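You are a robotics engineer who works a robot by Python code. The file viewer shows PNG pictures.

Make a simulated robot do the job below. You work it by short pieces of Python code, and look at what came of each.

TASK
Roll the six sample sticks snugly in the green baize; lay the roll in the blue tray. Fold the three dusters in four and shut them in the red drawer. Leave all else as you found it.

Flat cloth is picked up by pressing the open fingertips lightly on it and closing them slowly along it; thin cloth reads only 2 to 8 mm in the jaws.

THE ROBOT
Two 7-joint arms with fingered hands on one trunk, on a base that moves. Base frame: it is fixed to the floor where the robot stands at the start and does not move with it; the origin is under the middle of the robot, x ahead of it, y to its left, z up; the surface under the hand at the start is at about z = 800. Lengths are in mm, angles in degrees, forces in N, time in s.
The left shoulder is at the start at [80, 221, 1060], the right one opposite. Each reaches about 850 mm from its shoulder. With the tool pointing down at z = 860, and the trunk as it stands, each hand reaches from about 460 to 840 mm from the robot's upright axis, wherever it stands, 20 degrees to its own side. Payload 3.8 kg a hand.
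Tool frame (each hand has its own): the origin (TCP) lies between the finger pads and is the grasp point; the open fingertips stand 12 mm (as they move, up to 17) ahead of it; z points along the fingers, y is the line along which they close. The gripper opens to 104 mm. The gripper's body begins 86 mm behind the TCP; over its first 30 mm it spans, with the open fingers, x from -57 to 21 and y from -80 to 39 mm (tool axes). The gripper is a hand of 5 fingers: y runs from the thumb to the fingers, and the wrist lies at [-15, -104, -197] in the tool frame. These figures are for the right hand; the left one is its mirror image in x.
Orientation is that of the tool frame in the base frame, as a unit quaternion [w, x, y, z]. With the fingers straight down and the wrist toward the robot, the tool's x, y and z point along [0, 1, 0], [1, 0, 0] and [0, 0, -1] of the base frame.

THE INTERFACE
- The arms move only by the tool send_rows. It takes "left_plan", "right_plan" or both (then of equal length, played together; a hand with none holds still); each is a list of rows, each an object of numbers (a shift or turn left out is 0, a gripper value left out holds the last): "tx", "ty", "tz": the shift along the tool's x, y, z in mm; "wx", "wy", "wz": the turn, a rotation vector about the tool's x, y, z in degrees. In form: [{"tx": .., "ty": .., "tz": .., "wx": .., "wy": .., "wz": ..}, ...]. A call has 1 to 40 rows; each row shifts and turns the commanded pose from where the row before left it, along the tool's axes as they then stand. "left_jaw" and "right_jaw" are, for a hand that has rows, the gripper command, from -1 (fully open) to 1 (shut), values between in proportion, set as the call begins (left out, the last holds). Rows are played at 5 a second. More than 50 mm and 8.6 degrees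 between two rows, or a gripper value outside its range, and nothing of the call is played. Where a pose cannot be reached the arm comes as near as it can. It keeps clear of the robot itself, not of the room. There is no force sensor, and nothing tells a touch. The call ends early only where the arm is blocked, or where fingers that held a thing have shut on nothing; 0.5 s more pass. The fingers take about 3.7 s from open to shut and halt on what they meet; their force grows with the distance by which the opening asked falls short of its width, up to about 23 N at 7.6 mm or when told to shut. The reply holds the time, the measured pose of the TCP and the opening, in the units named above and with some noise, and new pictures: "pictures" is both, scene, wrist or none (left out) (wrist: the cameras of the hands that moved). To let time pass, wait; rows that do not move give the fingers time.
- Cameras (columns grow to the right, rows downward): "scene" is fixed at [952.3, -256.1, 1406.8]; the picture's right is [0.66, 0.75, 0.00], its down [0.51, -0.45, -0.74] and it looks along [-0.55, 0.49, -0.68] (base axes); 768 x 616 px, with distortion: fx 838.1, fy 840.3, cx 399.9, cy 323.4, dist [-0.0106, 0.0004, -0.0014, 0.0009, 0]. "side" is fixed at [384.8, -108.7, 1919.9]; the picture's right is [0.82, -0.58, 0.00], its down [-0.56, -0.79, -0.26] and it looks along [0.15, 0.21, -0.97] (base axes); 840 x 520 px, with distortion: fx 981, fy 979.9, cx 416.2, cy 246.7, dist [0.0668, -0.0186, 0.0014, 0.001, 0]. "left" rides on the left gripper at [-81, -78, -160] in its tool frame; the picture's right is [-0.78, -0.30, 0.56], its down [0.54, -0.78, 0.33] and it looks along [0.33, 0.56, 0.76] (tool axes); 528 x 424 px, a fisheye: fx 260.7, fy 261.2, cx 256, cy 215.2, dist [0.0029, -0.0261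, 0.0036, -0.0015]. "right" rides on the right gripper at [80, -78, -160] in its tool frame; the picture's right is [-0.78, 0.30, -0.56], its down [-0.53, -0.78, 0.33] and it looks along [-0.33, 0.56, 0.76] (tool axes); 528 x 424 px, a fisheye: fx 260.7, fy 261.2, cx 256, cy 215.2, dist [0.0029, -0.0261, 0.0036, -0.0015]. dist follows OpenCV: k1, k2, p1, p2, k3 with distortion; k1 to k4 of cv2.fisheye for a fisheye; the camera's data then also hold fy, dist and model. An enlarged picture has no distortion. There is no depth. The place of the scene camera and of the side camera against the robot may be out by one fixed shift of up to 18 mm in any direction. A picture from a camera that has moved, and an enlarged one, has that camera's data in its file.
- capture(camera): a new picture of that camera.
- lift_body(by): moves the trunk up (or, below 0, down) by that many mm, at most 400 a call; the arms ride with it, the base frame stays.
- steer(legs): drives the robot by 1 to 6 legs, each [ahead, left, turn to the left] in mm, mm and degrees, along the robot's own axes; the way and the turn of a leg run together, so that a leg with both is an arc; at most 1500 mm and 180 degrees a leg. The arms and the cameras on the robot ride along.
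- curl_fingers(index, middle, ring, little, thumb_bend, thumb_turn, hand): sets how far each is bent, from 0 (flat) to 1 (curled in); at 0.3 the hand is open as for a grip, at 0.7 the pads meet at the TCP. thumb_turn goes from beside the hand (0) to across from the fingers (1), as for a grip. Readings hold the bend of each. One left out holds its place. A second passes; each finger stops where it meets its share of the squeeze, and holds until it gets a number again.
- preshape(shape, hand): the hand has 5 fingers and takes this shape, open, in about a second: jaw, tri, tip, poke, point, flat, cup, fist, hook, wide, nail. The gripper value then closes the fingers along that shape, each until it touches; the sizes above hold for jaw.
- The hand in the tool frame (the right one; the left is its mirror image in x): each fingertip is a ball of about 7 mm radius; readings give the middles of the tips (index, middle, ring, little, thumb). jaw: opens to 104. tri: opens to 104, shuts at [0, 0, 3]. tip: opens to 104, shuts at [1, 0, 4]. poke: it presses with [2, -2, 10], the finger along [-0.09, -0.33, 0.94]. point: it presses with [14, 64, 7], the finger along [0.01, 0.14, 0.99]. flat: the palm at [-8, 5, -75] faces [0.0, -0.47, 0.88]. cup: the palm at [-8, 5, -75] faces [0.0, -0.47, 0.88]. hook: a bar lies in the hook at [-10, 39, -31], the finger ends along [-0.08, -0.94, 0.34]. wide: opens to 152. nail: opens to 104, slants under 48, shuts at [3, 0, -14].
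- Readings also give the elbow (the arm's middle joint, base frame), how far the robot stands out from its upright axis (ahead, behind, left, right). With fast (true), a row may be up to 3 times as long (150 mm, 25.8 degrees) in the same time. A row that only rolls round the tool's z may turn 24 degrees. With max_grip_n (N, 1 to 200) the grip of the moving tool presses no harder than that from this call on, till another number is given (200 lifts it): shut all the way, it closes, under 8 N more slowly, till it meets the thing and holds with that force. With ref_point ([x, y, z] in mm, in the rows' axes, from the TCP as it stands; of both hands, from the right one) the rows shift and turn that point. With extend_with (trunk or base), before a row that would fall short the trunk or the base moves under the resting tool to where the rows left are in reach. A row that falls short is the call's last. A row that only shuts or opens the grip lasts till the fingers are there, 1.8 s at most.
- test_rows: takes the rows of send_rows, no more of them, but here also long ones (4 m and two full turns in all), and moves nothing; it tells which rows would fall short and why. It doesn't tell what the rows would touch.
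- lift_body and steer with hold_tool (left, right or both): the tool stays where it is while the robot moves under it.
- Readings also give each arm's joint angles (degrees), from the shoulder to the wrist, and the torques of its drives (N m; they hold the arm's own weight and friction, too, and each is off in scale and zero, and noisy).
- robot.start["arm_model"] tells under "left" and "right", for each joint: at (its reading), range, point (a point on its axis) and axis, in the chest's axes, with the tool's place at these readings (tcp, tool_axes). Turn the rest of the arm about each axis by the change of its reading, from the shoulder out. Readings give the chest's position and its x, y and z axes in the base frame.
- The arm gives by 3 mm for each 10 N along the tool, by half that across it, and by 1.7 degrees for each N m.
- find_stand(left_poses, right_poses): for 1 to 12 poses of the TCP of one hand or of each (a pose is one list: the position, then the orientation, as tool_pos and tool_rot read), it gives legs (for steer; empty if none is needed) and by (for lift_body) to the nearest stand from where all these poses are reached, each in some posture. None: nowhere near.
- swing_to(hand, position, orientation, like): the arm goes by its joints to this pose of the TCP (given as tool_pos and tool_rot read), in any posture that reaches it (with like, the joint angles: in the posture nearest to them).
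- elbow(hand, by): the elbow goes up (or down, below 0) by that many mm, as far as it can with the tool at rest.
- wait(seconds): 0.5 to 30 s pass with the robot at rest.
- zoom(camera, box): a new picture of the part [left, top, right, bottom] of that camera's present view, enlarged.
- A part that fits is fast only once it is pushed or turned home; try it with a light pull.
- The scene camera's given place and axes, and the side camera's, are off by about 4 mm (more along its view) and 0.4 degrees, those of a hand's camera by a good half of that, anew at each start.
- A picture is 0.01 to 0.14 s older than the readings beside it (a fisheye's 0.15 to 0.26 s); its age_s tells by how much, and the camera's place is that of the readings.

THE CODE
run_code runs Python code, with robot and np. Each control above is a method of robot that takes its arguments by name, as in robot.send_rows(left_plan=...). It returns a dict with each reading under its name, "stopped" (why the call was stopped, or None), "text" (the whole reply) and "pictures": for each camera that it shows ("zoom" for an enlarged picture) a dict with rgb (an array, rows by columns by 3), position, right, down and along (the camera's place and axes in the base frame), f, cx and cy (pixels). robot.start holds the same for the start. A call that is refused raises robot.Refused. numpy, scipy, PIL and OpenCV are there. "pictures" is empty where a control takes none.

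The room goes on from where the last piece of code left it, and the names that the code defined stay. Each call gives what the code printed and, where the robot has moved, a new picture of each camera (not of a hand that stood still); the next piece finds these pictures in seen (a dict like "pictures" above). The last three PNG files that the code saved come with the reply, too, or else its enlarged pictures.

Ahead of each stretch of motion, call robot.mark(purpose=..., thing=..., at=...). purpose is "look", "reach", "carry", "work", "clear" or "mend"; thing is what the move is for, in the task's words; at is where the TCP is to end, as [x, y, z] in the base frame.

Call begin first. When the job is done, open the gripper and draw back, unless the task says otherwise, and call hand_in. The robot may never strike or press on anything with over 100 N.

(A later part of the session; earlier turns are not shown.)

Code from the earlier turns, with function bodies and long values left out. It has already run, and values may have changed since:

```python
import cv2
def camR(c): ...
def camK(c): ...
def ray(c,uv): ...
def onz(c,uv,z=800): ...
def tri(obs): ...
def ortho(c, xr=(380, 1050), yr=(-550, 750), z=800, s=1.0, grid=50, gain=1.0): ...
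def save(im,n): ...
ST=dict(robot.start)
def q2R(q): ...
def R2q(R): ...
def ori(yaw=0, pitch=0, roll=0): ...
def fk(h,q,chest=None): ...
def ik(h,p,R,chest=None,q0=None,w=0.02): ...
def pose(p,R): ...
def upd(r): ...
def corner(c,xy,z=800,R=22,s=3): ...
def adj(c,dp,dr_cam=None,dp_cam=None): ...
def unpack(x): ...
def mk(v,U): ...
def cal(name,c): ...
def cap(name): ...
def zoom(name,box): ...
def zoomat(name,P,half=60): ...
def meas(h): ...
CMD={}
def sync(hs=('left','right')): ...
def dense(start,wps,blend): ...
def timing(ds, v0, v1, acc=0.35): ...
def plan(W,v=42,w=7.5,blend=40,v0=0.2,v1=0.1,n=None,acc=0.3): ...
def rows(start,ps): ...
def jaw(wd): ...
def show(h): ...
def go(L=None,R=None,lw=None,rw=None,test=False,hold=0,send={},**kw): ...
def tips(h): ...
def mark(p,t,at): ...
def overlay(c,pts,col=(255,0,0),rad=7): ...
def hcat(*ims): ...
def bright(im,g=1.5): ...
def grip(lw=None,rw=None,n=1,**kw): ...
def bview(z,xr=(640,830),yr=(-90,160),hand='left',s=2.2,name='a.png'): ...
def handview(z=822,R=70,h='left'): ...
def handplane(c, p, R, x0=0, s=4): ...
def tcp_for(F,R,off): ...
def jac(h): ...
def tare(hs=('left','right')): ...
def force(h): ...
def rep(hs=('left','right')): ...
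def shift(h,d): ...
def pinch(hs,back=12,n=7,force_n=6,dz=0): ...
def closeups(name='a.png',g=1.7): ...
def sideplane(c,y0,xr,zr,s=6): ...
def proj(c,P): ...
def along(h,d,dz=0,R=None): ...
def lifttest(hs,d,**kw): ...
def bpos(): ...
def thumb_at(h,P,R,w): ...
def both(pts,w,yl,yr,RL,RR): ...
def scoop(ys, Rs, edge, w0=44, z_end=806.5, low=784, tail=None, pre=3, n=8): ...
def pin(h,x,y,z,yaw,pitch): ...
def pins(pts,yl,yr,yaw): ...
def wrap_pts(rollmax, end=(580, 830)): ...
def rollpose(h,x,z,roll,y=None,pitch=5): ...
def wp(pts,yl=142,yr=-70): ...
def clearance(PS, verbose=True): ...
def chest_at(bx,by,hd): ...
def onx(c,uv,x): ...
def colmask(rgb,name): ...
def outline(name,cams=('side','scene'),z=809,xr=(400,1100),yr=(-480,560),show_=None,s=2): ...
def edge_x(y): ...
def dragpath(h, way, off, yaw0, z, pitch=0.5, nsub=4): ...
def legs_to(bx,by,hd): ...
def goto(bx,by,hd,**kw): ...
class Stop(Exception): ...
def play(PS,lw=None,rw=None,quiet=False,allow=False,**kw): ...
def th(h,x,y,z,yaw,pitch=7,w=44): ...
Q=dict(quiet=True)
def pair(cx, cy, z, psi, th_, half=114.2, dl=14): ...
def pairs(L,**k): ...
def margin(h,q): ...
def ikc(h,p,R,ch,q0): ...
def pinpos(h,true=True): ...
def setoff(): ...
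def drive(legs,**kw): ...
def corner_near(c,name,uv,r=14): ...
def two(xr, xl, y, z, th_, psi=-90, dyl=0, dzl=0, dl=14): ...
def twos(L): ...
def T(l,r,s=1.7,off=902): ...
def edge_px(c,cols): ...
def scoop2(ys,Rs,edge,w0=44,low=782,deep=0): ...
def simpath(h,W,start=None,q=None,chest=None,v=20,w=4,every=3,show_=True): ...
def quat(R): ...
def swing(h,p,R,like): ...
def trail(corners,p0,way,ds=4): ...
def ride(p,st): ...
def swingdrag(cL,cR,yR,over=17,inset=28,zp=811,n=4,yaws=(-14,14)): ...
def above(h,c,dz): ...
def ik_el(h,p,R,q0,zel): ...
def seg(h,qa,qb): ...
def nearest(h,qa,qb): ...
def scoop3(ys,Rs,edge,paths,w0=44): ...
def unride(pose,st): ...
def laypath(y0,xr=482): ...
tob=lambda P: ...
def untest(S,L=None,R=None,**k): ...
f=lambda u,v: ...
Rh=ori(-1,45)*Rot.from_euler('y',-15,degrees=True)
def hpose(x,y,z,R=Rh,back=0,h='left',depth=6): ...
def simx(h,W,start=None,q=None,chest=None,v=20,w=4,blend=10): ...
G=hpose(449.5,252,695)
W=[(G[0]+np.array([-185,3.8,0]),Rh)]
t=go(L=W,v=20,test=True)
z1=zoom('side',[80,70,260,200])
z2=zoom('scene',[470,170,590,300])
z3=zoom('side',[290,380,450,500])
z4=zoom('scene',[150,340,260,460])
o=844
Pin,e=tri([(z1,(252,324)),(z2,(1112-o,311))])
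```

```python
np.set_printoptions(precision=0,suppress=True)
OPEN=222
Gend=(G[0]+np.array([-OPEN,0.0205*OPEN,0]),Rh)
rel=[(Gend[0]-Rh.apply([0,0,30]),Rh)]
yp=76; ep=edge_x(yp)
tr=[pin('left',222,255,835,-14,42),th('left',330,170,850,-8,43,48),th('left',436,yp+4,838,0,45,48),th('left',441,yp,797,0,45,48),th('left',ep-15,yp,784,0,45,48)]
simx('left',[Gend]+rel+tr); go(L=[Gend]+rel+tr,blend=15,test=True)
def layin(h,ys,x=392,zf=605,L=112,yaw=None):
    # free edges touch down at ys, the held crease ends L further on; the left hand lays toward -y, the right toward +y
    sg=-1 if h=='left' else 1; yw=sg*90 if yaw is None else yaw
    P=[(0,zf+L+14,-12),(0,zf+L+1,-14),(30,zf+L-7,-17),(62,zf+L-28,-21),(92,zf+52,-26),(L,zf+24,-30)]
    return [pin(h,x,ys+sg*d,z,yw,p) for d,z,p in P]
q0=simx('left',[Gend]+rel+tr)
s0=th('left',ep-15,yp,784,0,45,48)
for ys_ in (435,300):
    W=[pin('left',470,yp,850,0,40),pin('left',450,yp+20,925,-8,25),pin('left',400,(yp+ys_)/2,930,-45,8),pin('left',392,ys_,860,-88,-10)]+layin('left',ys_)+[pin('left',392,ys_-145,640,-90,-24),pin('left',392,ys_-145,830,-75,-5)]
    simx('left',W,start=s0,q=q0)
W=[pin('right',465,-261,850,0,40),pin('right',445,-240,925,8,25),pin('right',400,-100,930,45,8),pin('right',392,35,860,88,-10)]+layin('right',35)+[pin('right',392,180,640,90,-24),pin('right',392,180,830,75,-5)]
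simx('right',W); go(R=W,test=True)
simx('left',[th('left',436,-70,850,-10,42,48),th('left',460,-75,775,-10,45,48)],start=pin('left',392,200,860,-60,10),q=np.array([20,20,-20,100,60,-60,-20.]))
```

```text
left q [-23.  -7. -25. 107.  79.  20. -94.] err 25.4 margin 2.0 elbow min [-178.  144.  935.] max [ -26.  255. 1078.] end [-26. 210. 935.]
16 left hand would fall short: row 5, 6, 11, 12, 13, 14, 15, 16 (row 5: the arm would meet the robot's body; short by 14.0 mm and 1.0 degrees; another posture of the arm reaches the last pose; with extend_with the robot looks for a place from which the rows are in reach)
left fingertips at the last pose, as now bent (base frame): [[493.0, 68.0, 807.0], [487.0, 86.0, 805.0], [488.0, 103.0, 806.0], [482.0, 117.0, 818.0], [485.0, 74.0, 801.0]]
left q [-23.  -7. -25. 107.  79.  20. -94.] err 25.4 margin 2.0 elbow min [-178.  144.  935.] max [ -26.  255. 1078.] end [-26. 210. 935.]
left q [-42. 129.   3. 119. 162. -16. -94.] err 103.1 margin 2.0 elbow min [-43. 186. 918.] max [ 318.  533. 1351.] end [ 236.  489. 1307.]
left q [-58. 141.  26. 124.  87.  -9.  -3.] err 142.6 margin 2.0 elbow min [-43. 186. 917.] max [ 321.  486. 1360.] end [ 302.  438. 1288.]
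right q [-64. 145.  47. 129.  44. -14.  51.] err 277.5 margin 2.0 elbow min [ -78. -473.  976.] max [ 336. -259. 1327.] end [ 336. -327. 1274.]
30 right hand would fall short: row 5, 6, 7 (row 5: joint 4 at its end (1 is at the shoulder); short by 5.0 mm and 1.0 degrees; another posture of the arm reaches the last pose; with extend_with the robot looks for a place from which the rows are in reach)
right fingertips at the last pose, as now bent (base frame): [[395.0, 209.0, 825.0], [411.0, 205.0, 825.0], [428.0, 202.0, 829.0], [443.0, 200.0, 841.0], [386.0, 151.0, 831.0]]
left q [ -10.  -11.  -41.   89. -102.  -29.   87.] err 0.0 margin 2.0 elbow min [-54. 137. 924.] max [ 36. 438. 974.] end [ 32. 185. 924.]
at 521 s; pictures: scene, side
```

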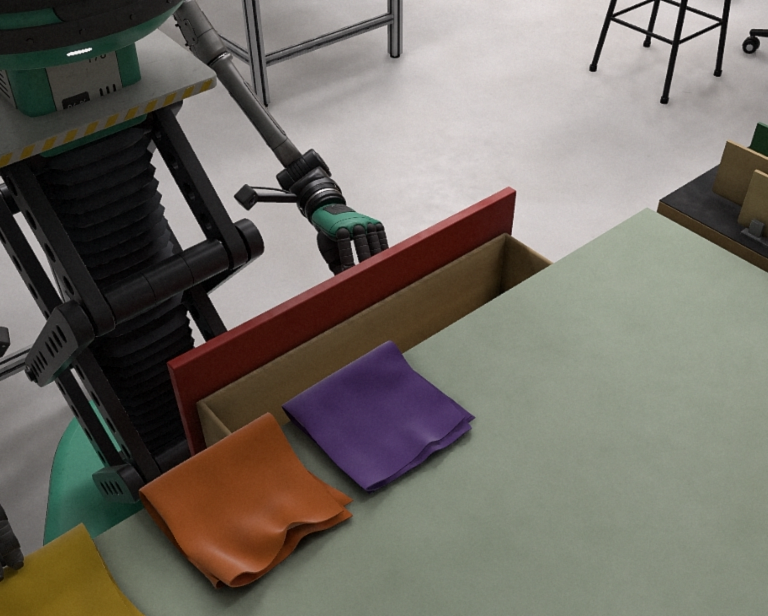

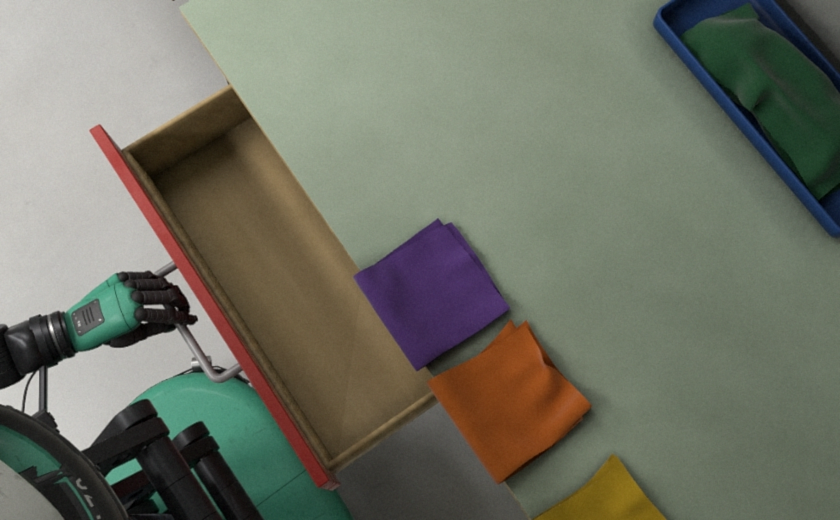

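```python
ZF=604; XD=392; LH=108
def layB(ys,x=XD,zf=ZF,L=LH):   # free edges stay at ys, hand backs toward -y, thumb underneath
    P=[(0,zf+L+16,8),(0,zf+L+2,8),(30,zf+L-6,14),(62,zf+L-28,22),(92,zf+50,28),(L+4,zf+25,30)]
    return [pin('right',x,ys-d,z,90,p) for d,z,p in P]
def layF(ys,x=XD,zf=ZF,L=LH):
    P=[(0,zf+L+16,-10),(0,zf+L+2,-14),(30,zf+L-6,-17),(62,zf+L-28,-21),(92,zf+52,-26),(L,zf+27,-30)]
    return [pin('right',x,ys+d,z,90,p) for d,z,p in P]
def off(y): return [pin('right',468,y,832,0,45),pin('right',425,y,862,0,45),pin('right',385,y,872,5,42)]
def pre(y): return [th('right',432,y,850,10,40,48),th('right',440,y,797,0,45,48),th('right',460,y,775,0,45,48)]
q=np.array(ST['right_joint angles'])
print('yellow off the table from here'); qy=simx('right',[th('right',457,-261,775,0,45,48)]+off(-261)); sy=off(-261)[-1]
for S4 in [(40,170,0),(30,200,0),(10,200,0),(30,230,0)]:
    print(S4); ch=chest_at(*S4); s=(ride(sy[0],S4),sy[1]); y1=s[0][1]
    W=[pin('right',XD,y1+50,862,45,25),pin('right',XD,max(y1+110,0),850,85,5)]+layF(35)+[pin('right',XD,175,640,90,-24),pin('right',XD,170,760,85,0)]
    q1=simx('right',W,start=s,q=qy,chest=ch); s=W[-1]
    W=[pin('right',390,60,850,45,25)]+pre(-75)+off(-75)+[pin('right',XD,60,865,45,28),pin('right',XD,250,840,85,12)]+layB(450)+[pin('right',XD,295,645,90,30),pin('right',XD,260,770,80,25)]
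    q2=simx('right',W,start=s,q=q1,chest=ch); s=W[-1]
    W=[pin('right',390,160,850,40,32)]+pre(76)+off(76)+[pin('right',XD,170,865,45,28),pin('right',XD,270,830,85,12)]+layB(315)+[pin('right',XD,170,650,90,30),pin('right',XD,140,780,80,20),pin('right',420,100,880,45,25)]
    q3=simx('right',W,start=s,q=q2,chest=ch)
```

```text
yellow off the table from here
right q [-58.  20.  20. 136. -15.   4.  41.] err 0.0 margin 8.1 elbow min [-135. -294.  959.] max [ -54. -252. 1054.] end [-135. -294. 1054.]
(40, 170, 0)
right q [-64. 145.  30. 122. -16.  -2.  93.] err 201.3 margin 2.0 elbow min [-150. -346. 1059.] max [ 316. -176. 1268.] end [ 316. -208. 1268.]
right q [-64. 145.  31. 125. -76. -16. 156.] err 306.2 margin 2.0 elbow min [ 131. -341. 1192.] max [ 317. -203. 1275.] end [ 316. -207. 1268.]
right q [-57. 144.  16. 134. -41. -46. 141.] err 218.0 margin 2.0 elbow min [ 300. -219. 1264.] max [ 317. -204. 1291.] end [ 300. -219. 1291.]
(30, 200, 0)
right q [-64. 145.  28. 120. -94.  -1. 170.] err 186.4 margin 2.0 elbow min [-160. -316. 1059.] max [ 305. -146. 1267.] end [ 305. -178. 1267.]
right q [-64. 145.  28. 123. -82. -18. 162.] err 284.8 margin 2.0 elbow min [ 162. -300. 1208.] max [ 307. -174. 1291.] end [ 305. -178. 1267.]
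right q [-53. 141.  11. 133. -49. -43. 147.] err 205.8 margin 2.0 elbow min [ 275. -203. 1262.] max [ 307. -175. 1299.] end [ 275. -203. 1299.]
(10, 200, 0)
right q [-64. 145.  29. 117.  18.   2.  58.] err 189.5 margin 2.0 elbow min [-179. -316. 1058.] max [ 285. -147. 1267.] end [ 285. -178. 1267.]
right q [-64. 145.  29. 121.  94.  17. -14.] err 287.5 margin 2.0 elbow min [ 164. -291. 1224.] max [ 287. -174. 1299.] end [ 285. -178. 1268.]
right q [-54. 142.  12. 129. 130.  41. -30.] err 208.9 margin 2.0 elbow min [ 260. -196. 1264.] max [ 287. -175. 1301.] end [ 260. -196. 1301.]
(30, 230, 0)
right q [-64. 145.  25. 119. -96.  -2. 170.] err 170.9 margin 2.0 elbow min [-160. -286. 1059.] max [ 305. -117. 1266.] end [ 305. -149. 1266.]
right q [-64. 145.  26. 122. -88. -19. 166.] err 262.8 margin 2.0 elbow min [ 142. -276. 1212.] max [ 307. -144. 1308.] end [ 305. -149. 1266.]
right q [-50. 135.   6. 132. -58. -39. 150.] err 193.5 margin 2.0 elbow min [ 252. -198. 1260.] max [ 306. -146. 1298.] end [ 252. -198. 1298.]
at 521 s; pictures: none, as the robot has not moved
```

```python
cr=cap('right'); save(bright(cv2.resize(cr['rgb'],None,fx=2,fy=2,interpolation=cv2.INTER_CUBIC),1.8),'a.png')
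zr=zoom('right',[0,110,200,330]); save(bright(zr['rgb'],2.2),'b.png')
zy=zoom('right',[165,170,300,300]); save(bright(zy['rgb'],1.5),'c.png')
```

```text
at 521 s; pictures: a.png, b.png, c.png
```

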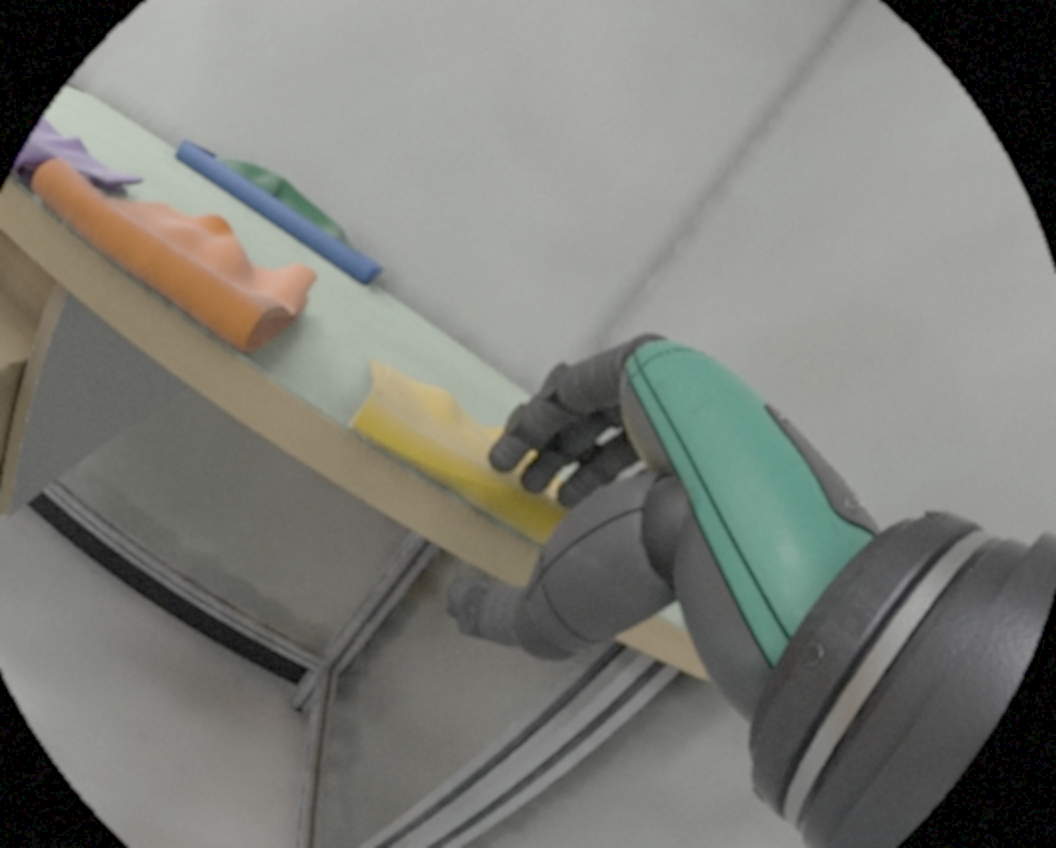

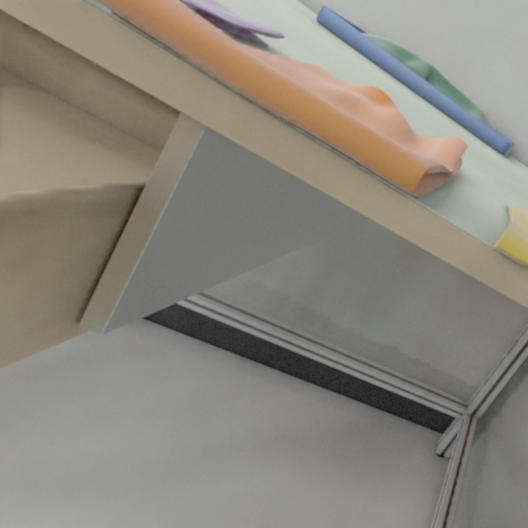

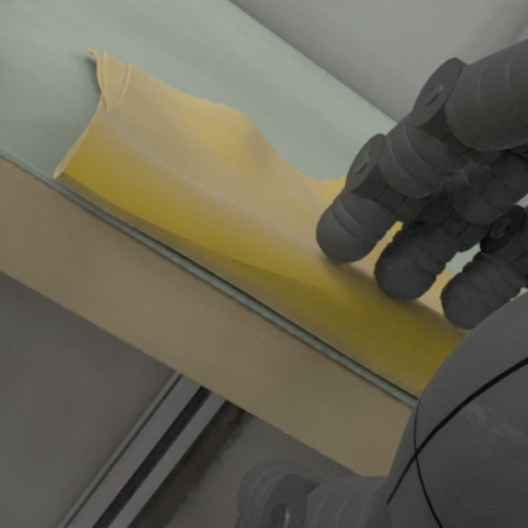

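```python
print('floor line',onz(zr,(2,70),604),onz(zr,(160,146),604)); 
d=ray(zr,(330,240))[0]; o_=np.array(zr['position']); print('housing far end',o_+d*((-30-o_[1])/d[1]))
d=ray(zr,(104,332))[0]; print('housing front bottom',o_+d*((-30-o_[1])/d[1]))
XD=375
def layB(ys,x=XD,zf=ZF,L=LH):
    P=[(0,zf+L+16,8),(0,zf+L+2,8),(30,zf+L-6,14),(62,zf+L-28,22),(92,zf+50,28),(L+4,zf+25,30)]
    return [pin('right',x,ys-d,z,90,p) for d,z,p in P]
def layF(ys,x=XD,zf=ZF,L=LH):
    P=[(0,zf+L+16,-10),(0,zf+L+2,-14),(30,zf+L-6,-17),(62,zf+L-28,-21),(92,zf+52,-26),(L,zf+27,-30)]
    return [pin('right',x,ys+d,z,90,p) for d,z,p in P]
def off(y): return [pin('right',470,y,835,0,45),pin('right',440,y,875,3,40),pin('right',400,y,888,12,34)]
q=np.array(ST['right_joint angles']); sy=th('right',428,-261,803,0,45)
for S4 in [(-40,200,0),(-40,230,0),(-55,230,0),(-20,230,0)]:
    print(S4); ch=chest_at(*S4); s=(ride(sy[0],S4),sy[1]); qy=simx('right',[sy])
    W=pre(-75)[1:]+off(-75)+[pin('right',XD,40,870,50,22),pin('right',XD,250,840,85,12)]+layB(455)+[pin('right',XD,295,645,90,30),pin('right',XD,260,770,80,25)]
    q1=simx('right',W,start=s,q=qy,chest=ch); s=W[-1]
    W=[pin('right',390,160,850,40,32)]+pre(76)+off(76)+[pin('right',XD,170,865,50,24),pin('right',XD,270,830,85,12)]+layB(315)+[pin('right',XD,170,650,90,30),pin('right',XD,150,780,80,20)]
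    q2=simx('right',W,start=s,q=q1,chest=ch); s=W[-1]
    W=[pin('right',400,40,850,45,30)]+pre(-261)+off(-261)+[pin('right',XD,-130,870,50,20),pin('right',XD,0,850,85,0)]+layF(25)+[pin('right',XD,165,640,90,-24),pin('right',XD,160,760,85,0),pin('right',400,100,880,60,15)]
    q3=simx('right',W,start=s,q=q2,chest=ch)
```

```text
floor line [743. 269. 604.] [753. 150. 604.]
housing far end [779. -30. 582.]
housing front bottom [515. -30. 604.]
(-40, 200, 0)
right q [-39.  13.  12. 121. -19.   3.  37.] err 0.0 margin 22.9 elbow min [ -82. -257.  975.] max [ -80. -253.  978.] end [ -82. -257.  978.]
right q [ 28.  27. -52.  90.  87. -40. -63.] err 1.0 margin -0.9 elbow min [-174. -308.  924.] max [ 208.   84. 1139.] end [ 118. -136.  961.]
right q [ 11.  23. -20.  97.  75. -66. -68.] err 0.0 margin 6.5 elbow min [-110. -180.  917.] max [131.  61. 965.] end [  52. -128.  935.]
right q [  9.  27. -11. 116.  60. -70. -36.] err 0.0 margin 27.4 elbow min [ -79. -230.  919.] max [140. -45. 995.] end [  44. -150.  943.]
(-40, 230, 0)
right q [-39.  13.  12. 121. -19.   3.  37.] err 0.0 margin 22.9 elbow min [ -82. -257.  975.] max [ -80. -253.  978.] end [ -82. -257.  978.]
right q [ 29.  33. -54.  91.  94. -39. -66.] err 0.7 margin 15.1 elbow min [-173. -284.  930.] max [ 212.   74. 1174.] end [ 118. -132.  975.]
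right q [ 12.  30. -22.  96.  82. -64. -70.] err 0.0 margin 10.7 elbow min [-109. -185.  918.] max [132.  63. 991.] end [  52. -128.  948.]
right q [  9.  34. -10. 116.  67. -66. -38.] err 0.0 margin 28.3 elbow min [ -81. -225.  927.] max [ 138.  -41. 1023.] end [  40. -153.  961.]
(-55, 230, 0)
right q [-39.  13.  12. 121. -19.   3.  37.] err 0.0 margin 22.9 elbow min [ -82. -257.  975.] max [ -80. -253.  978.] end [ -82. -257.  978.]
right q [  57.   -4.  -48.    4.  118.  -79. -112.] err 92.6 margin -8.0 elbow min [-188. -282.  930.] max [ 220.   84. 1167.] end [ 220.   51. 1041.]
right q [  59.    6.  -52.    4.  119.  -90. -112.] err 235.4 margin -8.0 elbow min [135. -70. 954.] max [ 246.  111. 1095.] end [ 228.   -2. 1047.]
right q [ 72.  11. -60.   4. 120. -93. -89.] err 153.8 margin -8.0 elbow min [ 137. -205. 1022.] max [ 254.  101. 1102.] end [ 254.  -24. 1102.]
(-20, 230, 0)
right q [-39.  13.  12. 121. -19.   3.  37.] err 0.0 margin 22.9 elbow min [ -82. -257.  975.] max [ -80. -253.  978.] end [ -82. -257.  978.]
right q [-64. 145.  27. 118.  87.  19.  -7.] err 272.3 margin 2.0 elbow min [-153. -285.  934.] max [ 257.  -73. 1272.] end [ 255. -149. 1267.]
right q [-64. 145.  18. 111.  68.  26.   9.] err 199.5 margin 2.0 elbow min [ 247. -154. 1263.] max [ 256. -145. 1284.] end [ 253. -152. 1264.]
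right q [-56. 124.  25. 120.  51.   5.  32.] err 171.3 margin 2.0 elbow min [ 113. -268. 1213.] max [ 255. -149. 1340.] end [ 180. -227. 1265.]
at 521 s; pictures: none, as the robot has not moved
```

```python
def layX(y,xs=258,zf=ZF,L=LH):
    P=[(0,zf+L+22,-6),(0,zf+L+3,-10),(30,zf+L-6,-15),(62,zf+L-28,-21),(92,zf+52,-26),(L+2,zf+28,-30)]
    return [pin('right',xs+d,y,z,0,p) for d,z,p in P]
def relX(y,x0,z0): return [pin('right',x0+dx,y,z0+dz,0,p) for dx,dz,p in [(6,1,-30),(22,3,-28),(32,12,-23),(30,45,-14),(20,90,-4)]]
def off(y): return [pin('right',470,y,835,0,45),pin('right',440,y,868,0,42),pin('right',395,y,872,0,36)]
def pre(y): return [th('right',432,y,845,0,42,48),th('right',440,y,797,0,45,48),th('right',460,y,775,0,45,48)]
print('yellow from here'); sy=pin('right',445,-261,860,0,45); qy=simx('right',[th('right',457,-261,775,0,45,48),pin('right',470,-261,820,0,45),sy])
for S4 in [(-40,255,0),(-40,235,0),(-50,265,0)]:
    print(S4); ch=chest_at(*S4); s=(ride(sy[0],S4),sy[1])
    W=[pin('right',335,150,850,0,30),pin('right',280,340,800,0,5)]+layX(356)+relX(356,368,632)+[pin('right',395,250,830,0,20)]
    q1=simx('right',W,start=s,q=qy,chest=ch); s=W[-1]
    W=pre(76)+off(76)+[pin('right',300,180,810,0,12)]+layX(213)+relX(213,368,632)+[pin('right',395,130,830,0,20)]
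    q2=simx('right',W,start=s,q=q1,chest=ch); s=W[-1]
    W=pre(-75)+off(-75)+[pin('right',320,50,845,0,20),pin('right',275,70,790,0,3)]+layX(70)+relX(70,368,632)+[pin('right',400,40,860,0,15)]
    q3=simx('right',W,start=s,q=q2,chest=ch)
```

```text
yellow from here
right q [-42.  16.  13. 128. -17.  -2.  38.] err 0.0 margin 15.5 elbow min [ -92. -272.  959.] max [ -54. -252.  992.] end [ -92. -272.  992.]
(-40, 255, 0)
right q [  6.  12. -46. 116. -34. -69.  52.] err 0.0 margin 2.0 elbow min [-190.  -59.  912.] max [154. 154. 993.] end [ 19. -10. 913.]
right q [ -4.  29. -31. 126. -20. -60.  49.] err 0.0 margin 9.5 elbow min [ -49. -158.  914.] max [114.  36. 983.] end [-19. -98. 940.]
right q [ -8.  40. -14. 131.   3. -61.  40.] err 0.0 margin 2.6 elbow min [-117. -184.  938.] max [  91.  -58. 1037.] end [ -26. -150.  973.]
(-40, 235, 0)
right q [ 39.  25. -78. 113. -18. -84.  80.] err 0.2 margin 2.0 elbow min [-190.  -86.  935.] max [ 183.  142. 1019.] end [153. -86. 976.]
right q [ 33.  49. -71. 125. -15. -73.  82.] err 0.0 margin 10.8 elbow min [  80. -232.  967.] max [ 178.  -26. 1063.] end [ 105. -189. 1019.]
right q [ 33.  67. -62. 131.   3. -62.  78.] err 0.0 margin 2.8 elbow min [  18. -279. 1002.] max [ 156. -129. 1172.] end [  73. -247. 1089.]
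(-50, 265, 0)
right q [  4.  11. -42. 115. -33. -66.  48.] err 0.0 margin 2.0 elbow min [-199.  -49.  911.] max [148. 164. 993.] end [  1.   7. 912.]
right q [ -5.  26. -27. 125. -18. -58.  44.] err 0.0 margin 10.2 elbow min [ -72. -130.  912.] max [106.  50. 971.] end [-35. -76. 935.]
right q [ -7.  37. -11. 130.   6. -60.  36.] err 0.0 margin 3.9 elbow min [-126. -164.  937.] max [  86.  -44. 1025.] end [ -36. -132.  967.]
at 521 s; pictures: none, as the robot has not moved
```

```python
def off(y): return [pin('right',470,y,835,0,45),pin('right',440,y,858,0,45),pin('right',385,y,855,0,40)]
S4=(-42,258,0)
C1=[pin('right',335,150,850,0,32),pin('right',282,340,800,0,5)]+layX(356)+relX(356,368,632)+[pin('right',395,250,830,0,20)]
C2=pre(76)+off(76)+[pin('right',300,180,805,0,12)]+layX(213)+relX(213,368,632)+[pin('right',395,130,830,0,20)]
C3=pre(-75)+off(-75)+[pin('right',325,40,842,0,28),pin('right',278,70,790,0,5)]+layX(70)+relX(70,368,632)+[pin('right',400,40,860,0,15)]
def rawtest(h,W,S=None,pre_=[]):
    W=pre_+[unride(p,S) if S else p for p in W]; print(len(W),robot.test_rows(**{h+'_plan':rows(CMD[h],W[:40])})['text'].split('\n')[0][:420])
P0=[th('right',457,-261,775,0,45,48),sy]
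rawtest('right',C1+C2,S4,P0); rawtest('right',[C1[0],C1[1],C1[7],C1[-1]]+C2[2:]+C3[:16],S4,P0)
s=(ride(sy[0],S4),sy[1]); ch=chest_at(*S4); q1=simx('right',C1,start=s,q=qy,chest=ch); q2=simx('right',C2,start=C1[-1],q=q1,chest=ch); q3=simx('right',C3,start=C2[-1],q=q2,chest=ch)
# left: last 22 mm of pull, release, and afterwards the push on the face
Gend=(G[0]+np.array([-205,4,0]),Rh); rel=(Gend[0]-Rh.apply([0,0,40]),Rh)
rawtest('left',[Gend,rel]); print(ride(rel[0],S4))
push=[hpose(170,462,720),hpose(470,456,720)]
rawtest('left',push,S4,[Gend,rel])
```

```text
35 every row is in reach
39 every row is in reach
right q [  5.  12. -45. 116. -34. -68.  50.] err 0.0 margin 2.0 elbow min [-192.  -56.  911.] max [152. 157. 993.] end [ 13.  -4. 912.]
right q [ -6.  26. -28. 126. -20. -59.  45.] err 0.0 margin 11.0 elbow min [ -83. -133.  912.] max [109.  46. 974.] end [-31. -81. 934.]
right q [ -9.  32.  -9. 131.   4. -61.  32.] err 0.0 margin 4.8 elbow min [-159. -148.  930.] max [  83.  -40. 1005.] end [ -40. -118.  954.]
2 every row is in reach
[132. 479. 717.]
4 every row is in reach
at 521 s; pictures: scene, side
```

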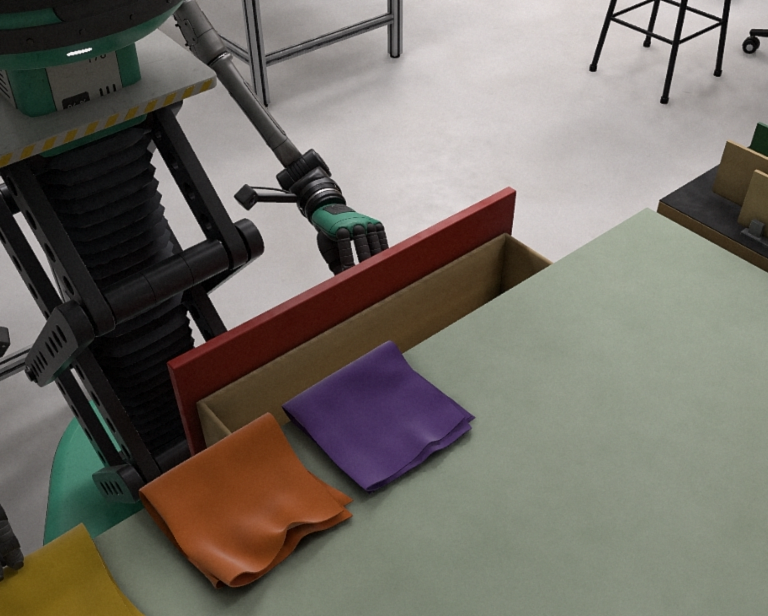

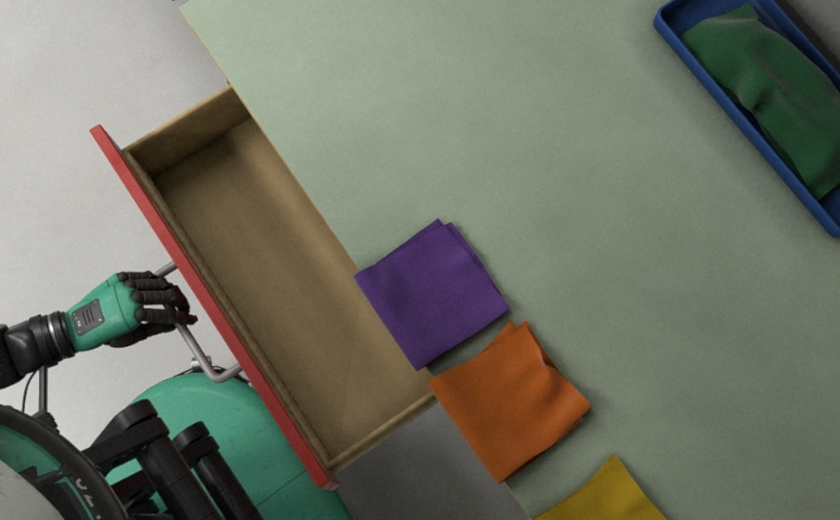

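```python
def dragout(y,e,d=14,zt=772,pre_=None):
    W=(pre_ or [])+[th('right',e-15,y,787,0,45,48),th('right',e-15,y,zt,0,45,48)]
    go(R=W,rw=48,v=14,blend=6,send=Q)
    a=meas('right')[0]-CMD['right'][0]
    go(R=[th('right',e-15-d,y,zt,0,45,48)],v=7,send=Q); print('press offset',a,meas('right')[0]-CMD['right'][0],ST['right_width'])
yy=-261; ey=edge_x(yy)-1
mark('reach','yellow duster',(ey+5,yy,815))
dragout(yy,ey,pre_=[th('right',438,yy,794,0,45,48)])
save(bright(zoom('right',[140,150,320,330])['rgb'],1.5),'a.png')
save(ortho(cap('side'),xr=(430,640),yr=(-300,-100),z=815,s=3,gain=1.3,grid=20),'b.png')
save(bright(zoom('scene',[0,500,160,616])['rgb'],1.5),'c.png')
```

```text
press offset [ 1.  1. -0.] [ 1.  1. -0.] 47.6
at 524 s; pictures: scene, right, side, a.png, b.png, c.png
```

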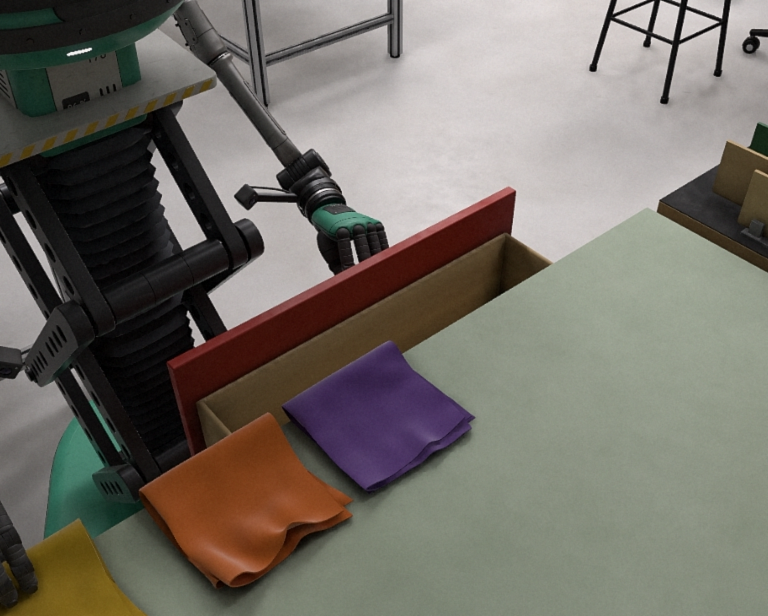

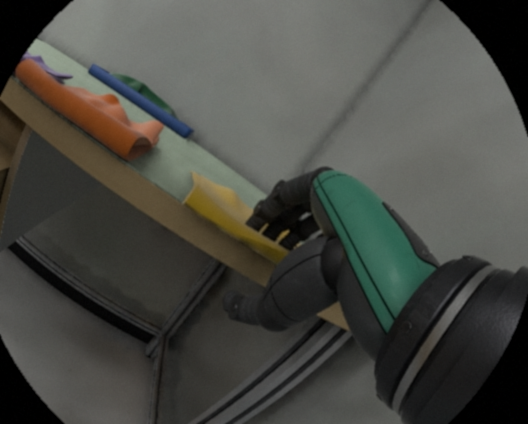

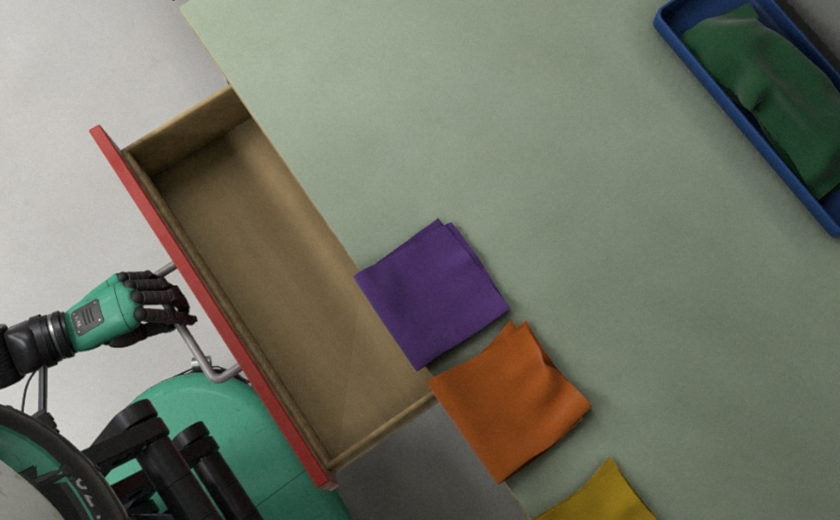

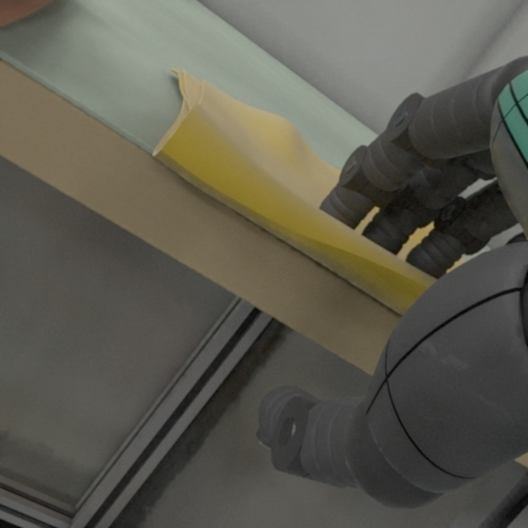

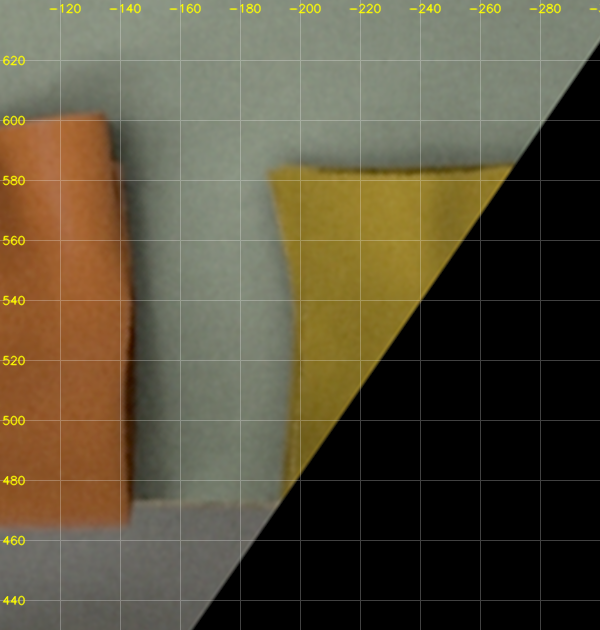

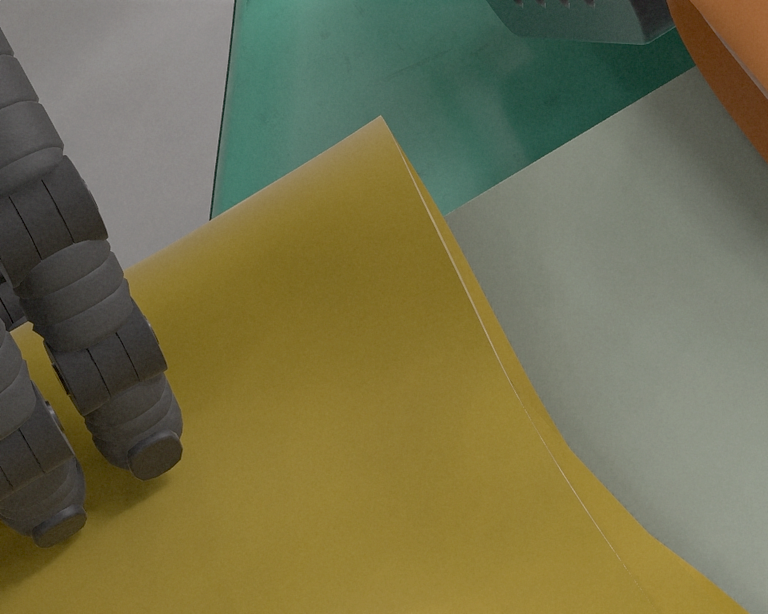

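```python
def scoopP(y,e,w0=48):
    R=ori(0,45); x0=CMD['right'][0]
    PS=[thumb_at('right',(e+dx,y,z),R,w0) for dx,z in [(-28,780),(-24,788),(-17,791)]]
    play({'right':PS},quiet=True)
    path=[(-13,794),(-11.5,798),(-10.5,801),(-9.5,804),(-8.5,806.5),(-7.5,808.5),(-6.5,810),(-6,811),(-5.5,811.5)]
    PS=[thumb_at('right',(e+dx,y,z),R,max(2,w0-28*(0.2*(i+1)+0.15))) for i,(dx,z) in enumerate(path)]; PS+=[PS[-1]]*2
    return play({'right':PS},None,0,quiet=True,max_grip_n=25)
zc=zoom('scene',[0,500,160,616]); print('crease corner',onz(zc,(381,116),820),edge_x(-193))
mark('reach','yellow duster',(ey,yy,816))
scoopP(yy,ey); print(ST['right_width'],pinpos('right'))
save(bright(zoom('right',[160,170,320,330])['rgb'],1.6),'a.png')
save(bright(zoom('scene',[0,500,160,616])['rgb'],1.5),'c.png')
```

```text
crease corner [ 459. -194.  820.] 472.8435
0.0 [ 472. -260.  818.]
at 530 s; pictures: scene, right, side, a.png, c.png
```

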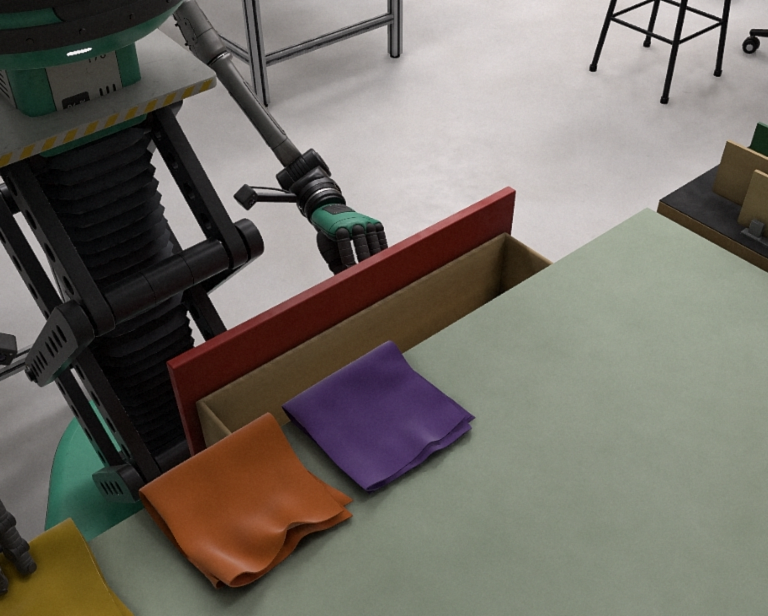

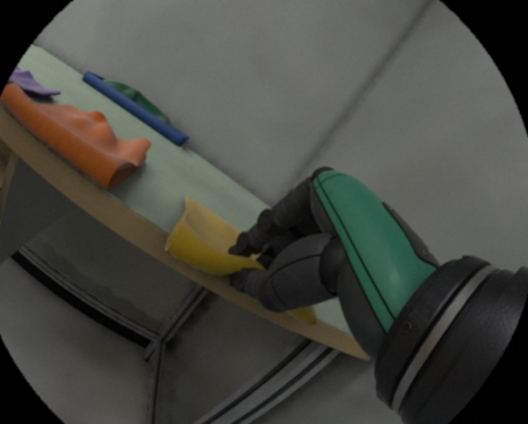

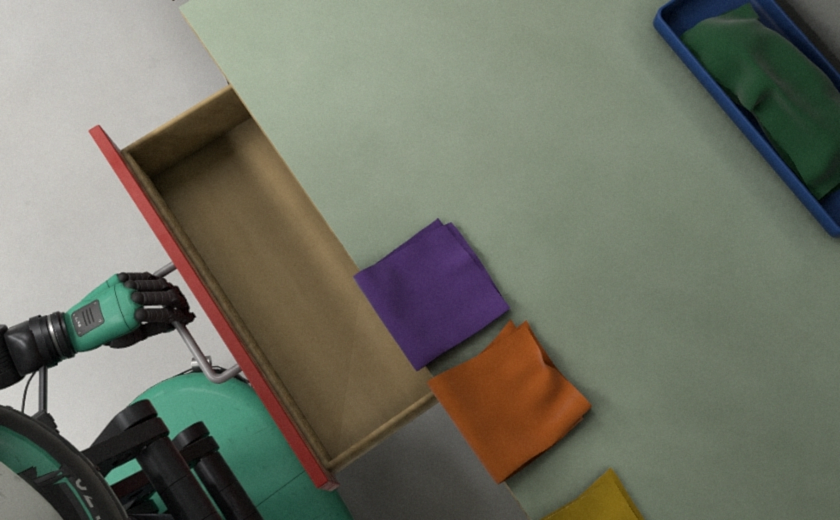

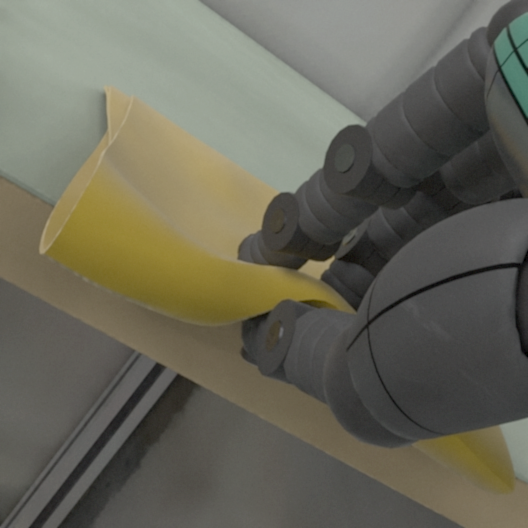

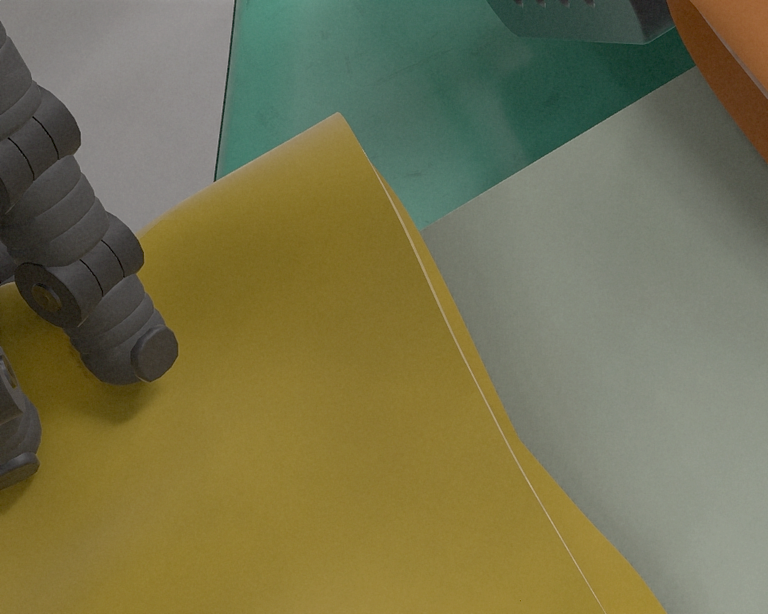

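```python
mark('carry','yellow duster',sy[0])
go(R=[pin('right',467,yy,836,0,45),sy],v=18,send=Q)
mark('work','red drawer',CMD['left'][0]+[-96,2,0])
r=drive([[-96.0,3.0,0.0]]); sync()
print(ST['robot x, y, heading'],ST['left_width'],ST['right_width'],pinpos('right'),force('left'))
save(hcat(bright(zoomat('right',pinpos('right')-[0,0,55],110)['rgb'],1.6),bright(zoomat('left',meas('left')[0],60)['rgb'],1.6)),'a.png')
```

```text
base [-42.6, 42.1, 1.0] chest [-48.9, 40.5, 1205.8] [400.0, 350.0, 340.0, 370.0] [('left', array([177., 255., 687.])), ('right', array([ 348., -259.,  861.]))]
[-42.6, 42.1, 1.0] 0.0 0.0 [ 349. -258.  861.] (array([13., -1., -7.]), -1.5)
at 536 s; pictures: scene, right, left, side, a.png
```

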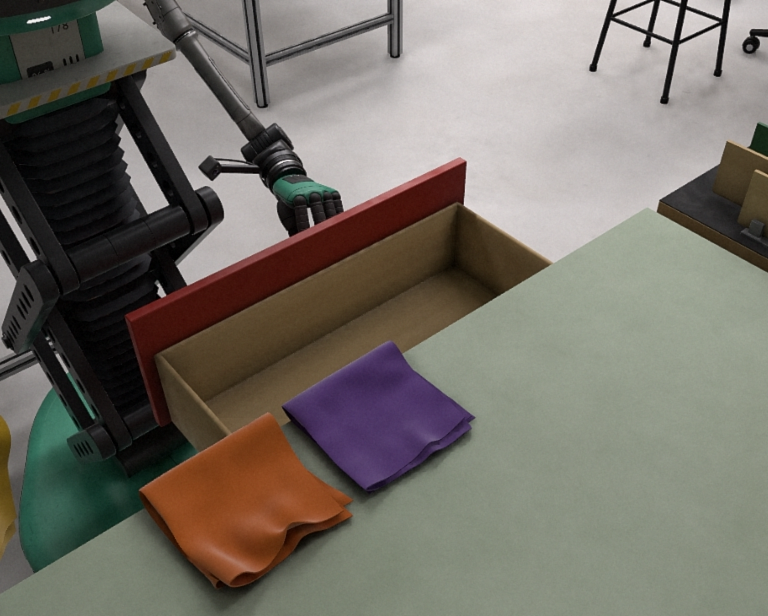

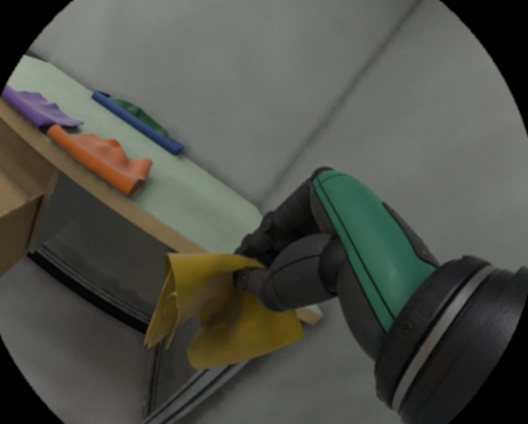

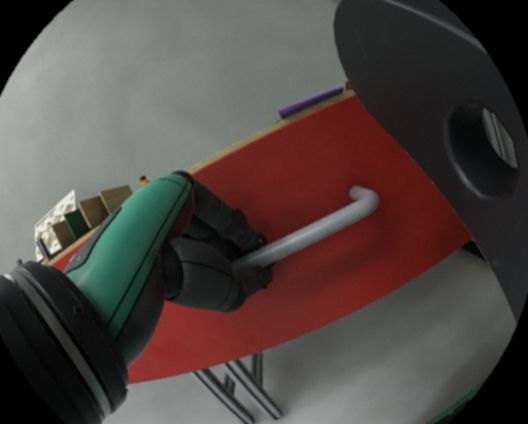

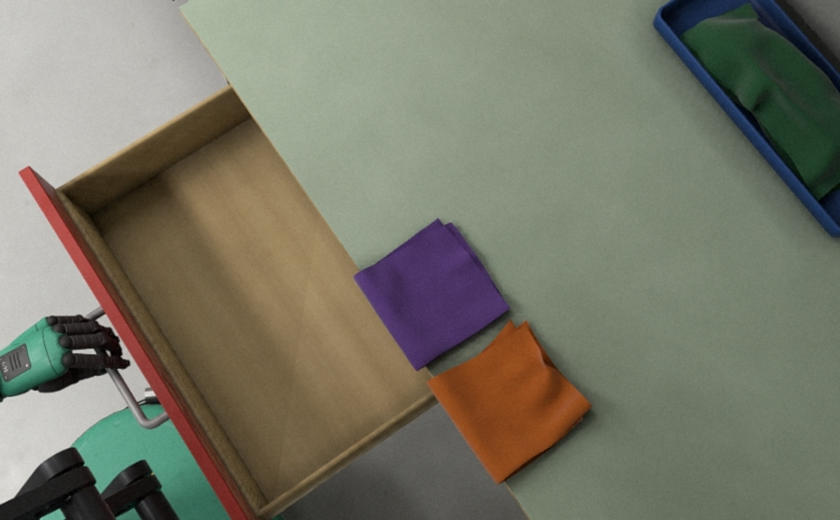

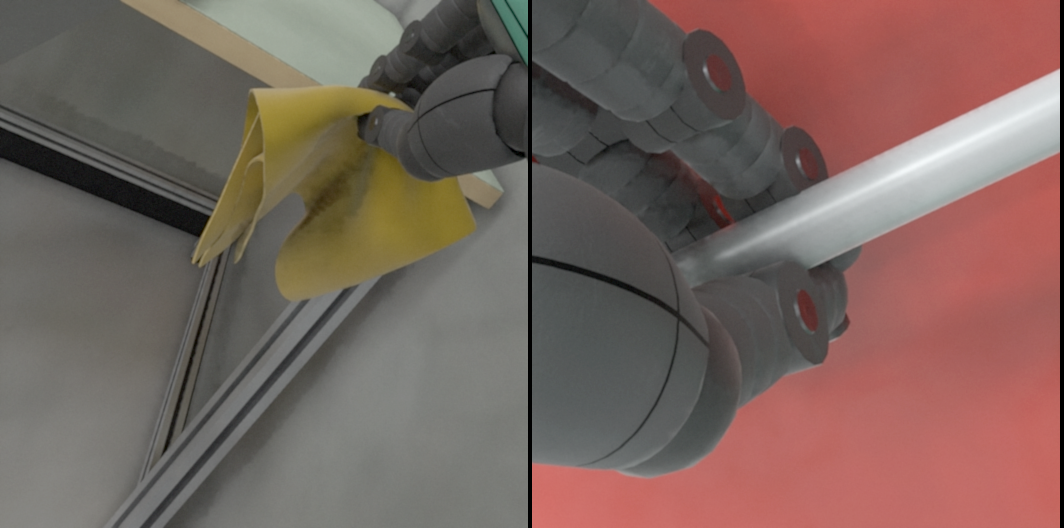

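```python
Rh2=CMD['left'][1]; p0=CMD['left'][0].copy()
mark('work','red drawer',p0+[-18,0.4,0])
go(L=[(p0+np.array([-18,0.4,0]),Rh2)],v=7,send=Q)
lag=meas('left')[0]-CMD['left'][0]; print(lag,force('left'))
p1=CMD['left'][0]
mark('clear','red drawer',p1-Rh2.apply([0,0,40]))
PS={'left':[(p1-Rh2.apply([0,0,d])+[0,0,u],Rh2) for d,u in [(0,0),(0,1),(0,2),(1,3),(6,4),(18,4),(32,4),(40,4)]]}
t=robot.test_rows(left_plan=rows(CMD['left'],PS['left']))['text']; print(t[:200])
if 'fall short' not in t:
    play(PS,34,None,quiet=True); print(ST['left_width'],CMD['left'][0])
    save(bright(zoomat('left',meas('left')[0],70)['rgb'],1.6),'a.png')
    save(bright(zoom('side',[0,250,220,460])['rgb'],1.5),'b.png')
```

```text
[ 2. -1. -0.] (array([15., -3., -3.]), 3.4)
every row is in reach
left fingertips at the last pose, as now bent (base frame): [[137.0, 262.0, 718.0], [133.0, 277.0, 713.0], [139.0, 293.0, 713.0], [133.0, 311.0, 720.0], [130.0, 266.0, 713.0]]
32.5 [132. 266. 719.]
at 541 s; pictures: scene, left, side, a.png, b.png
```

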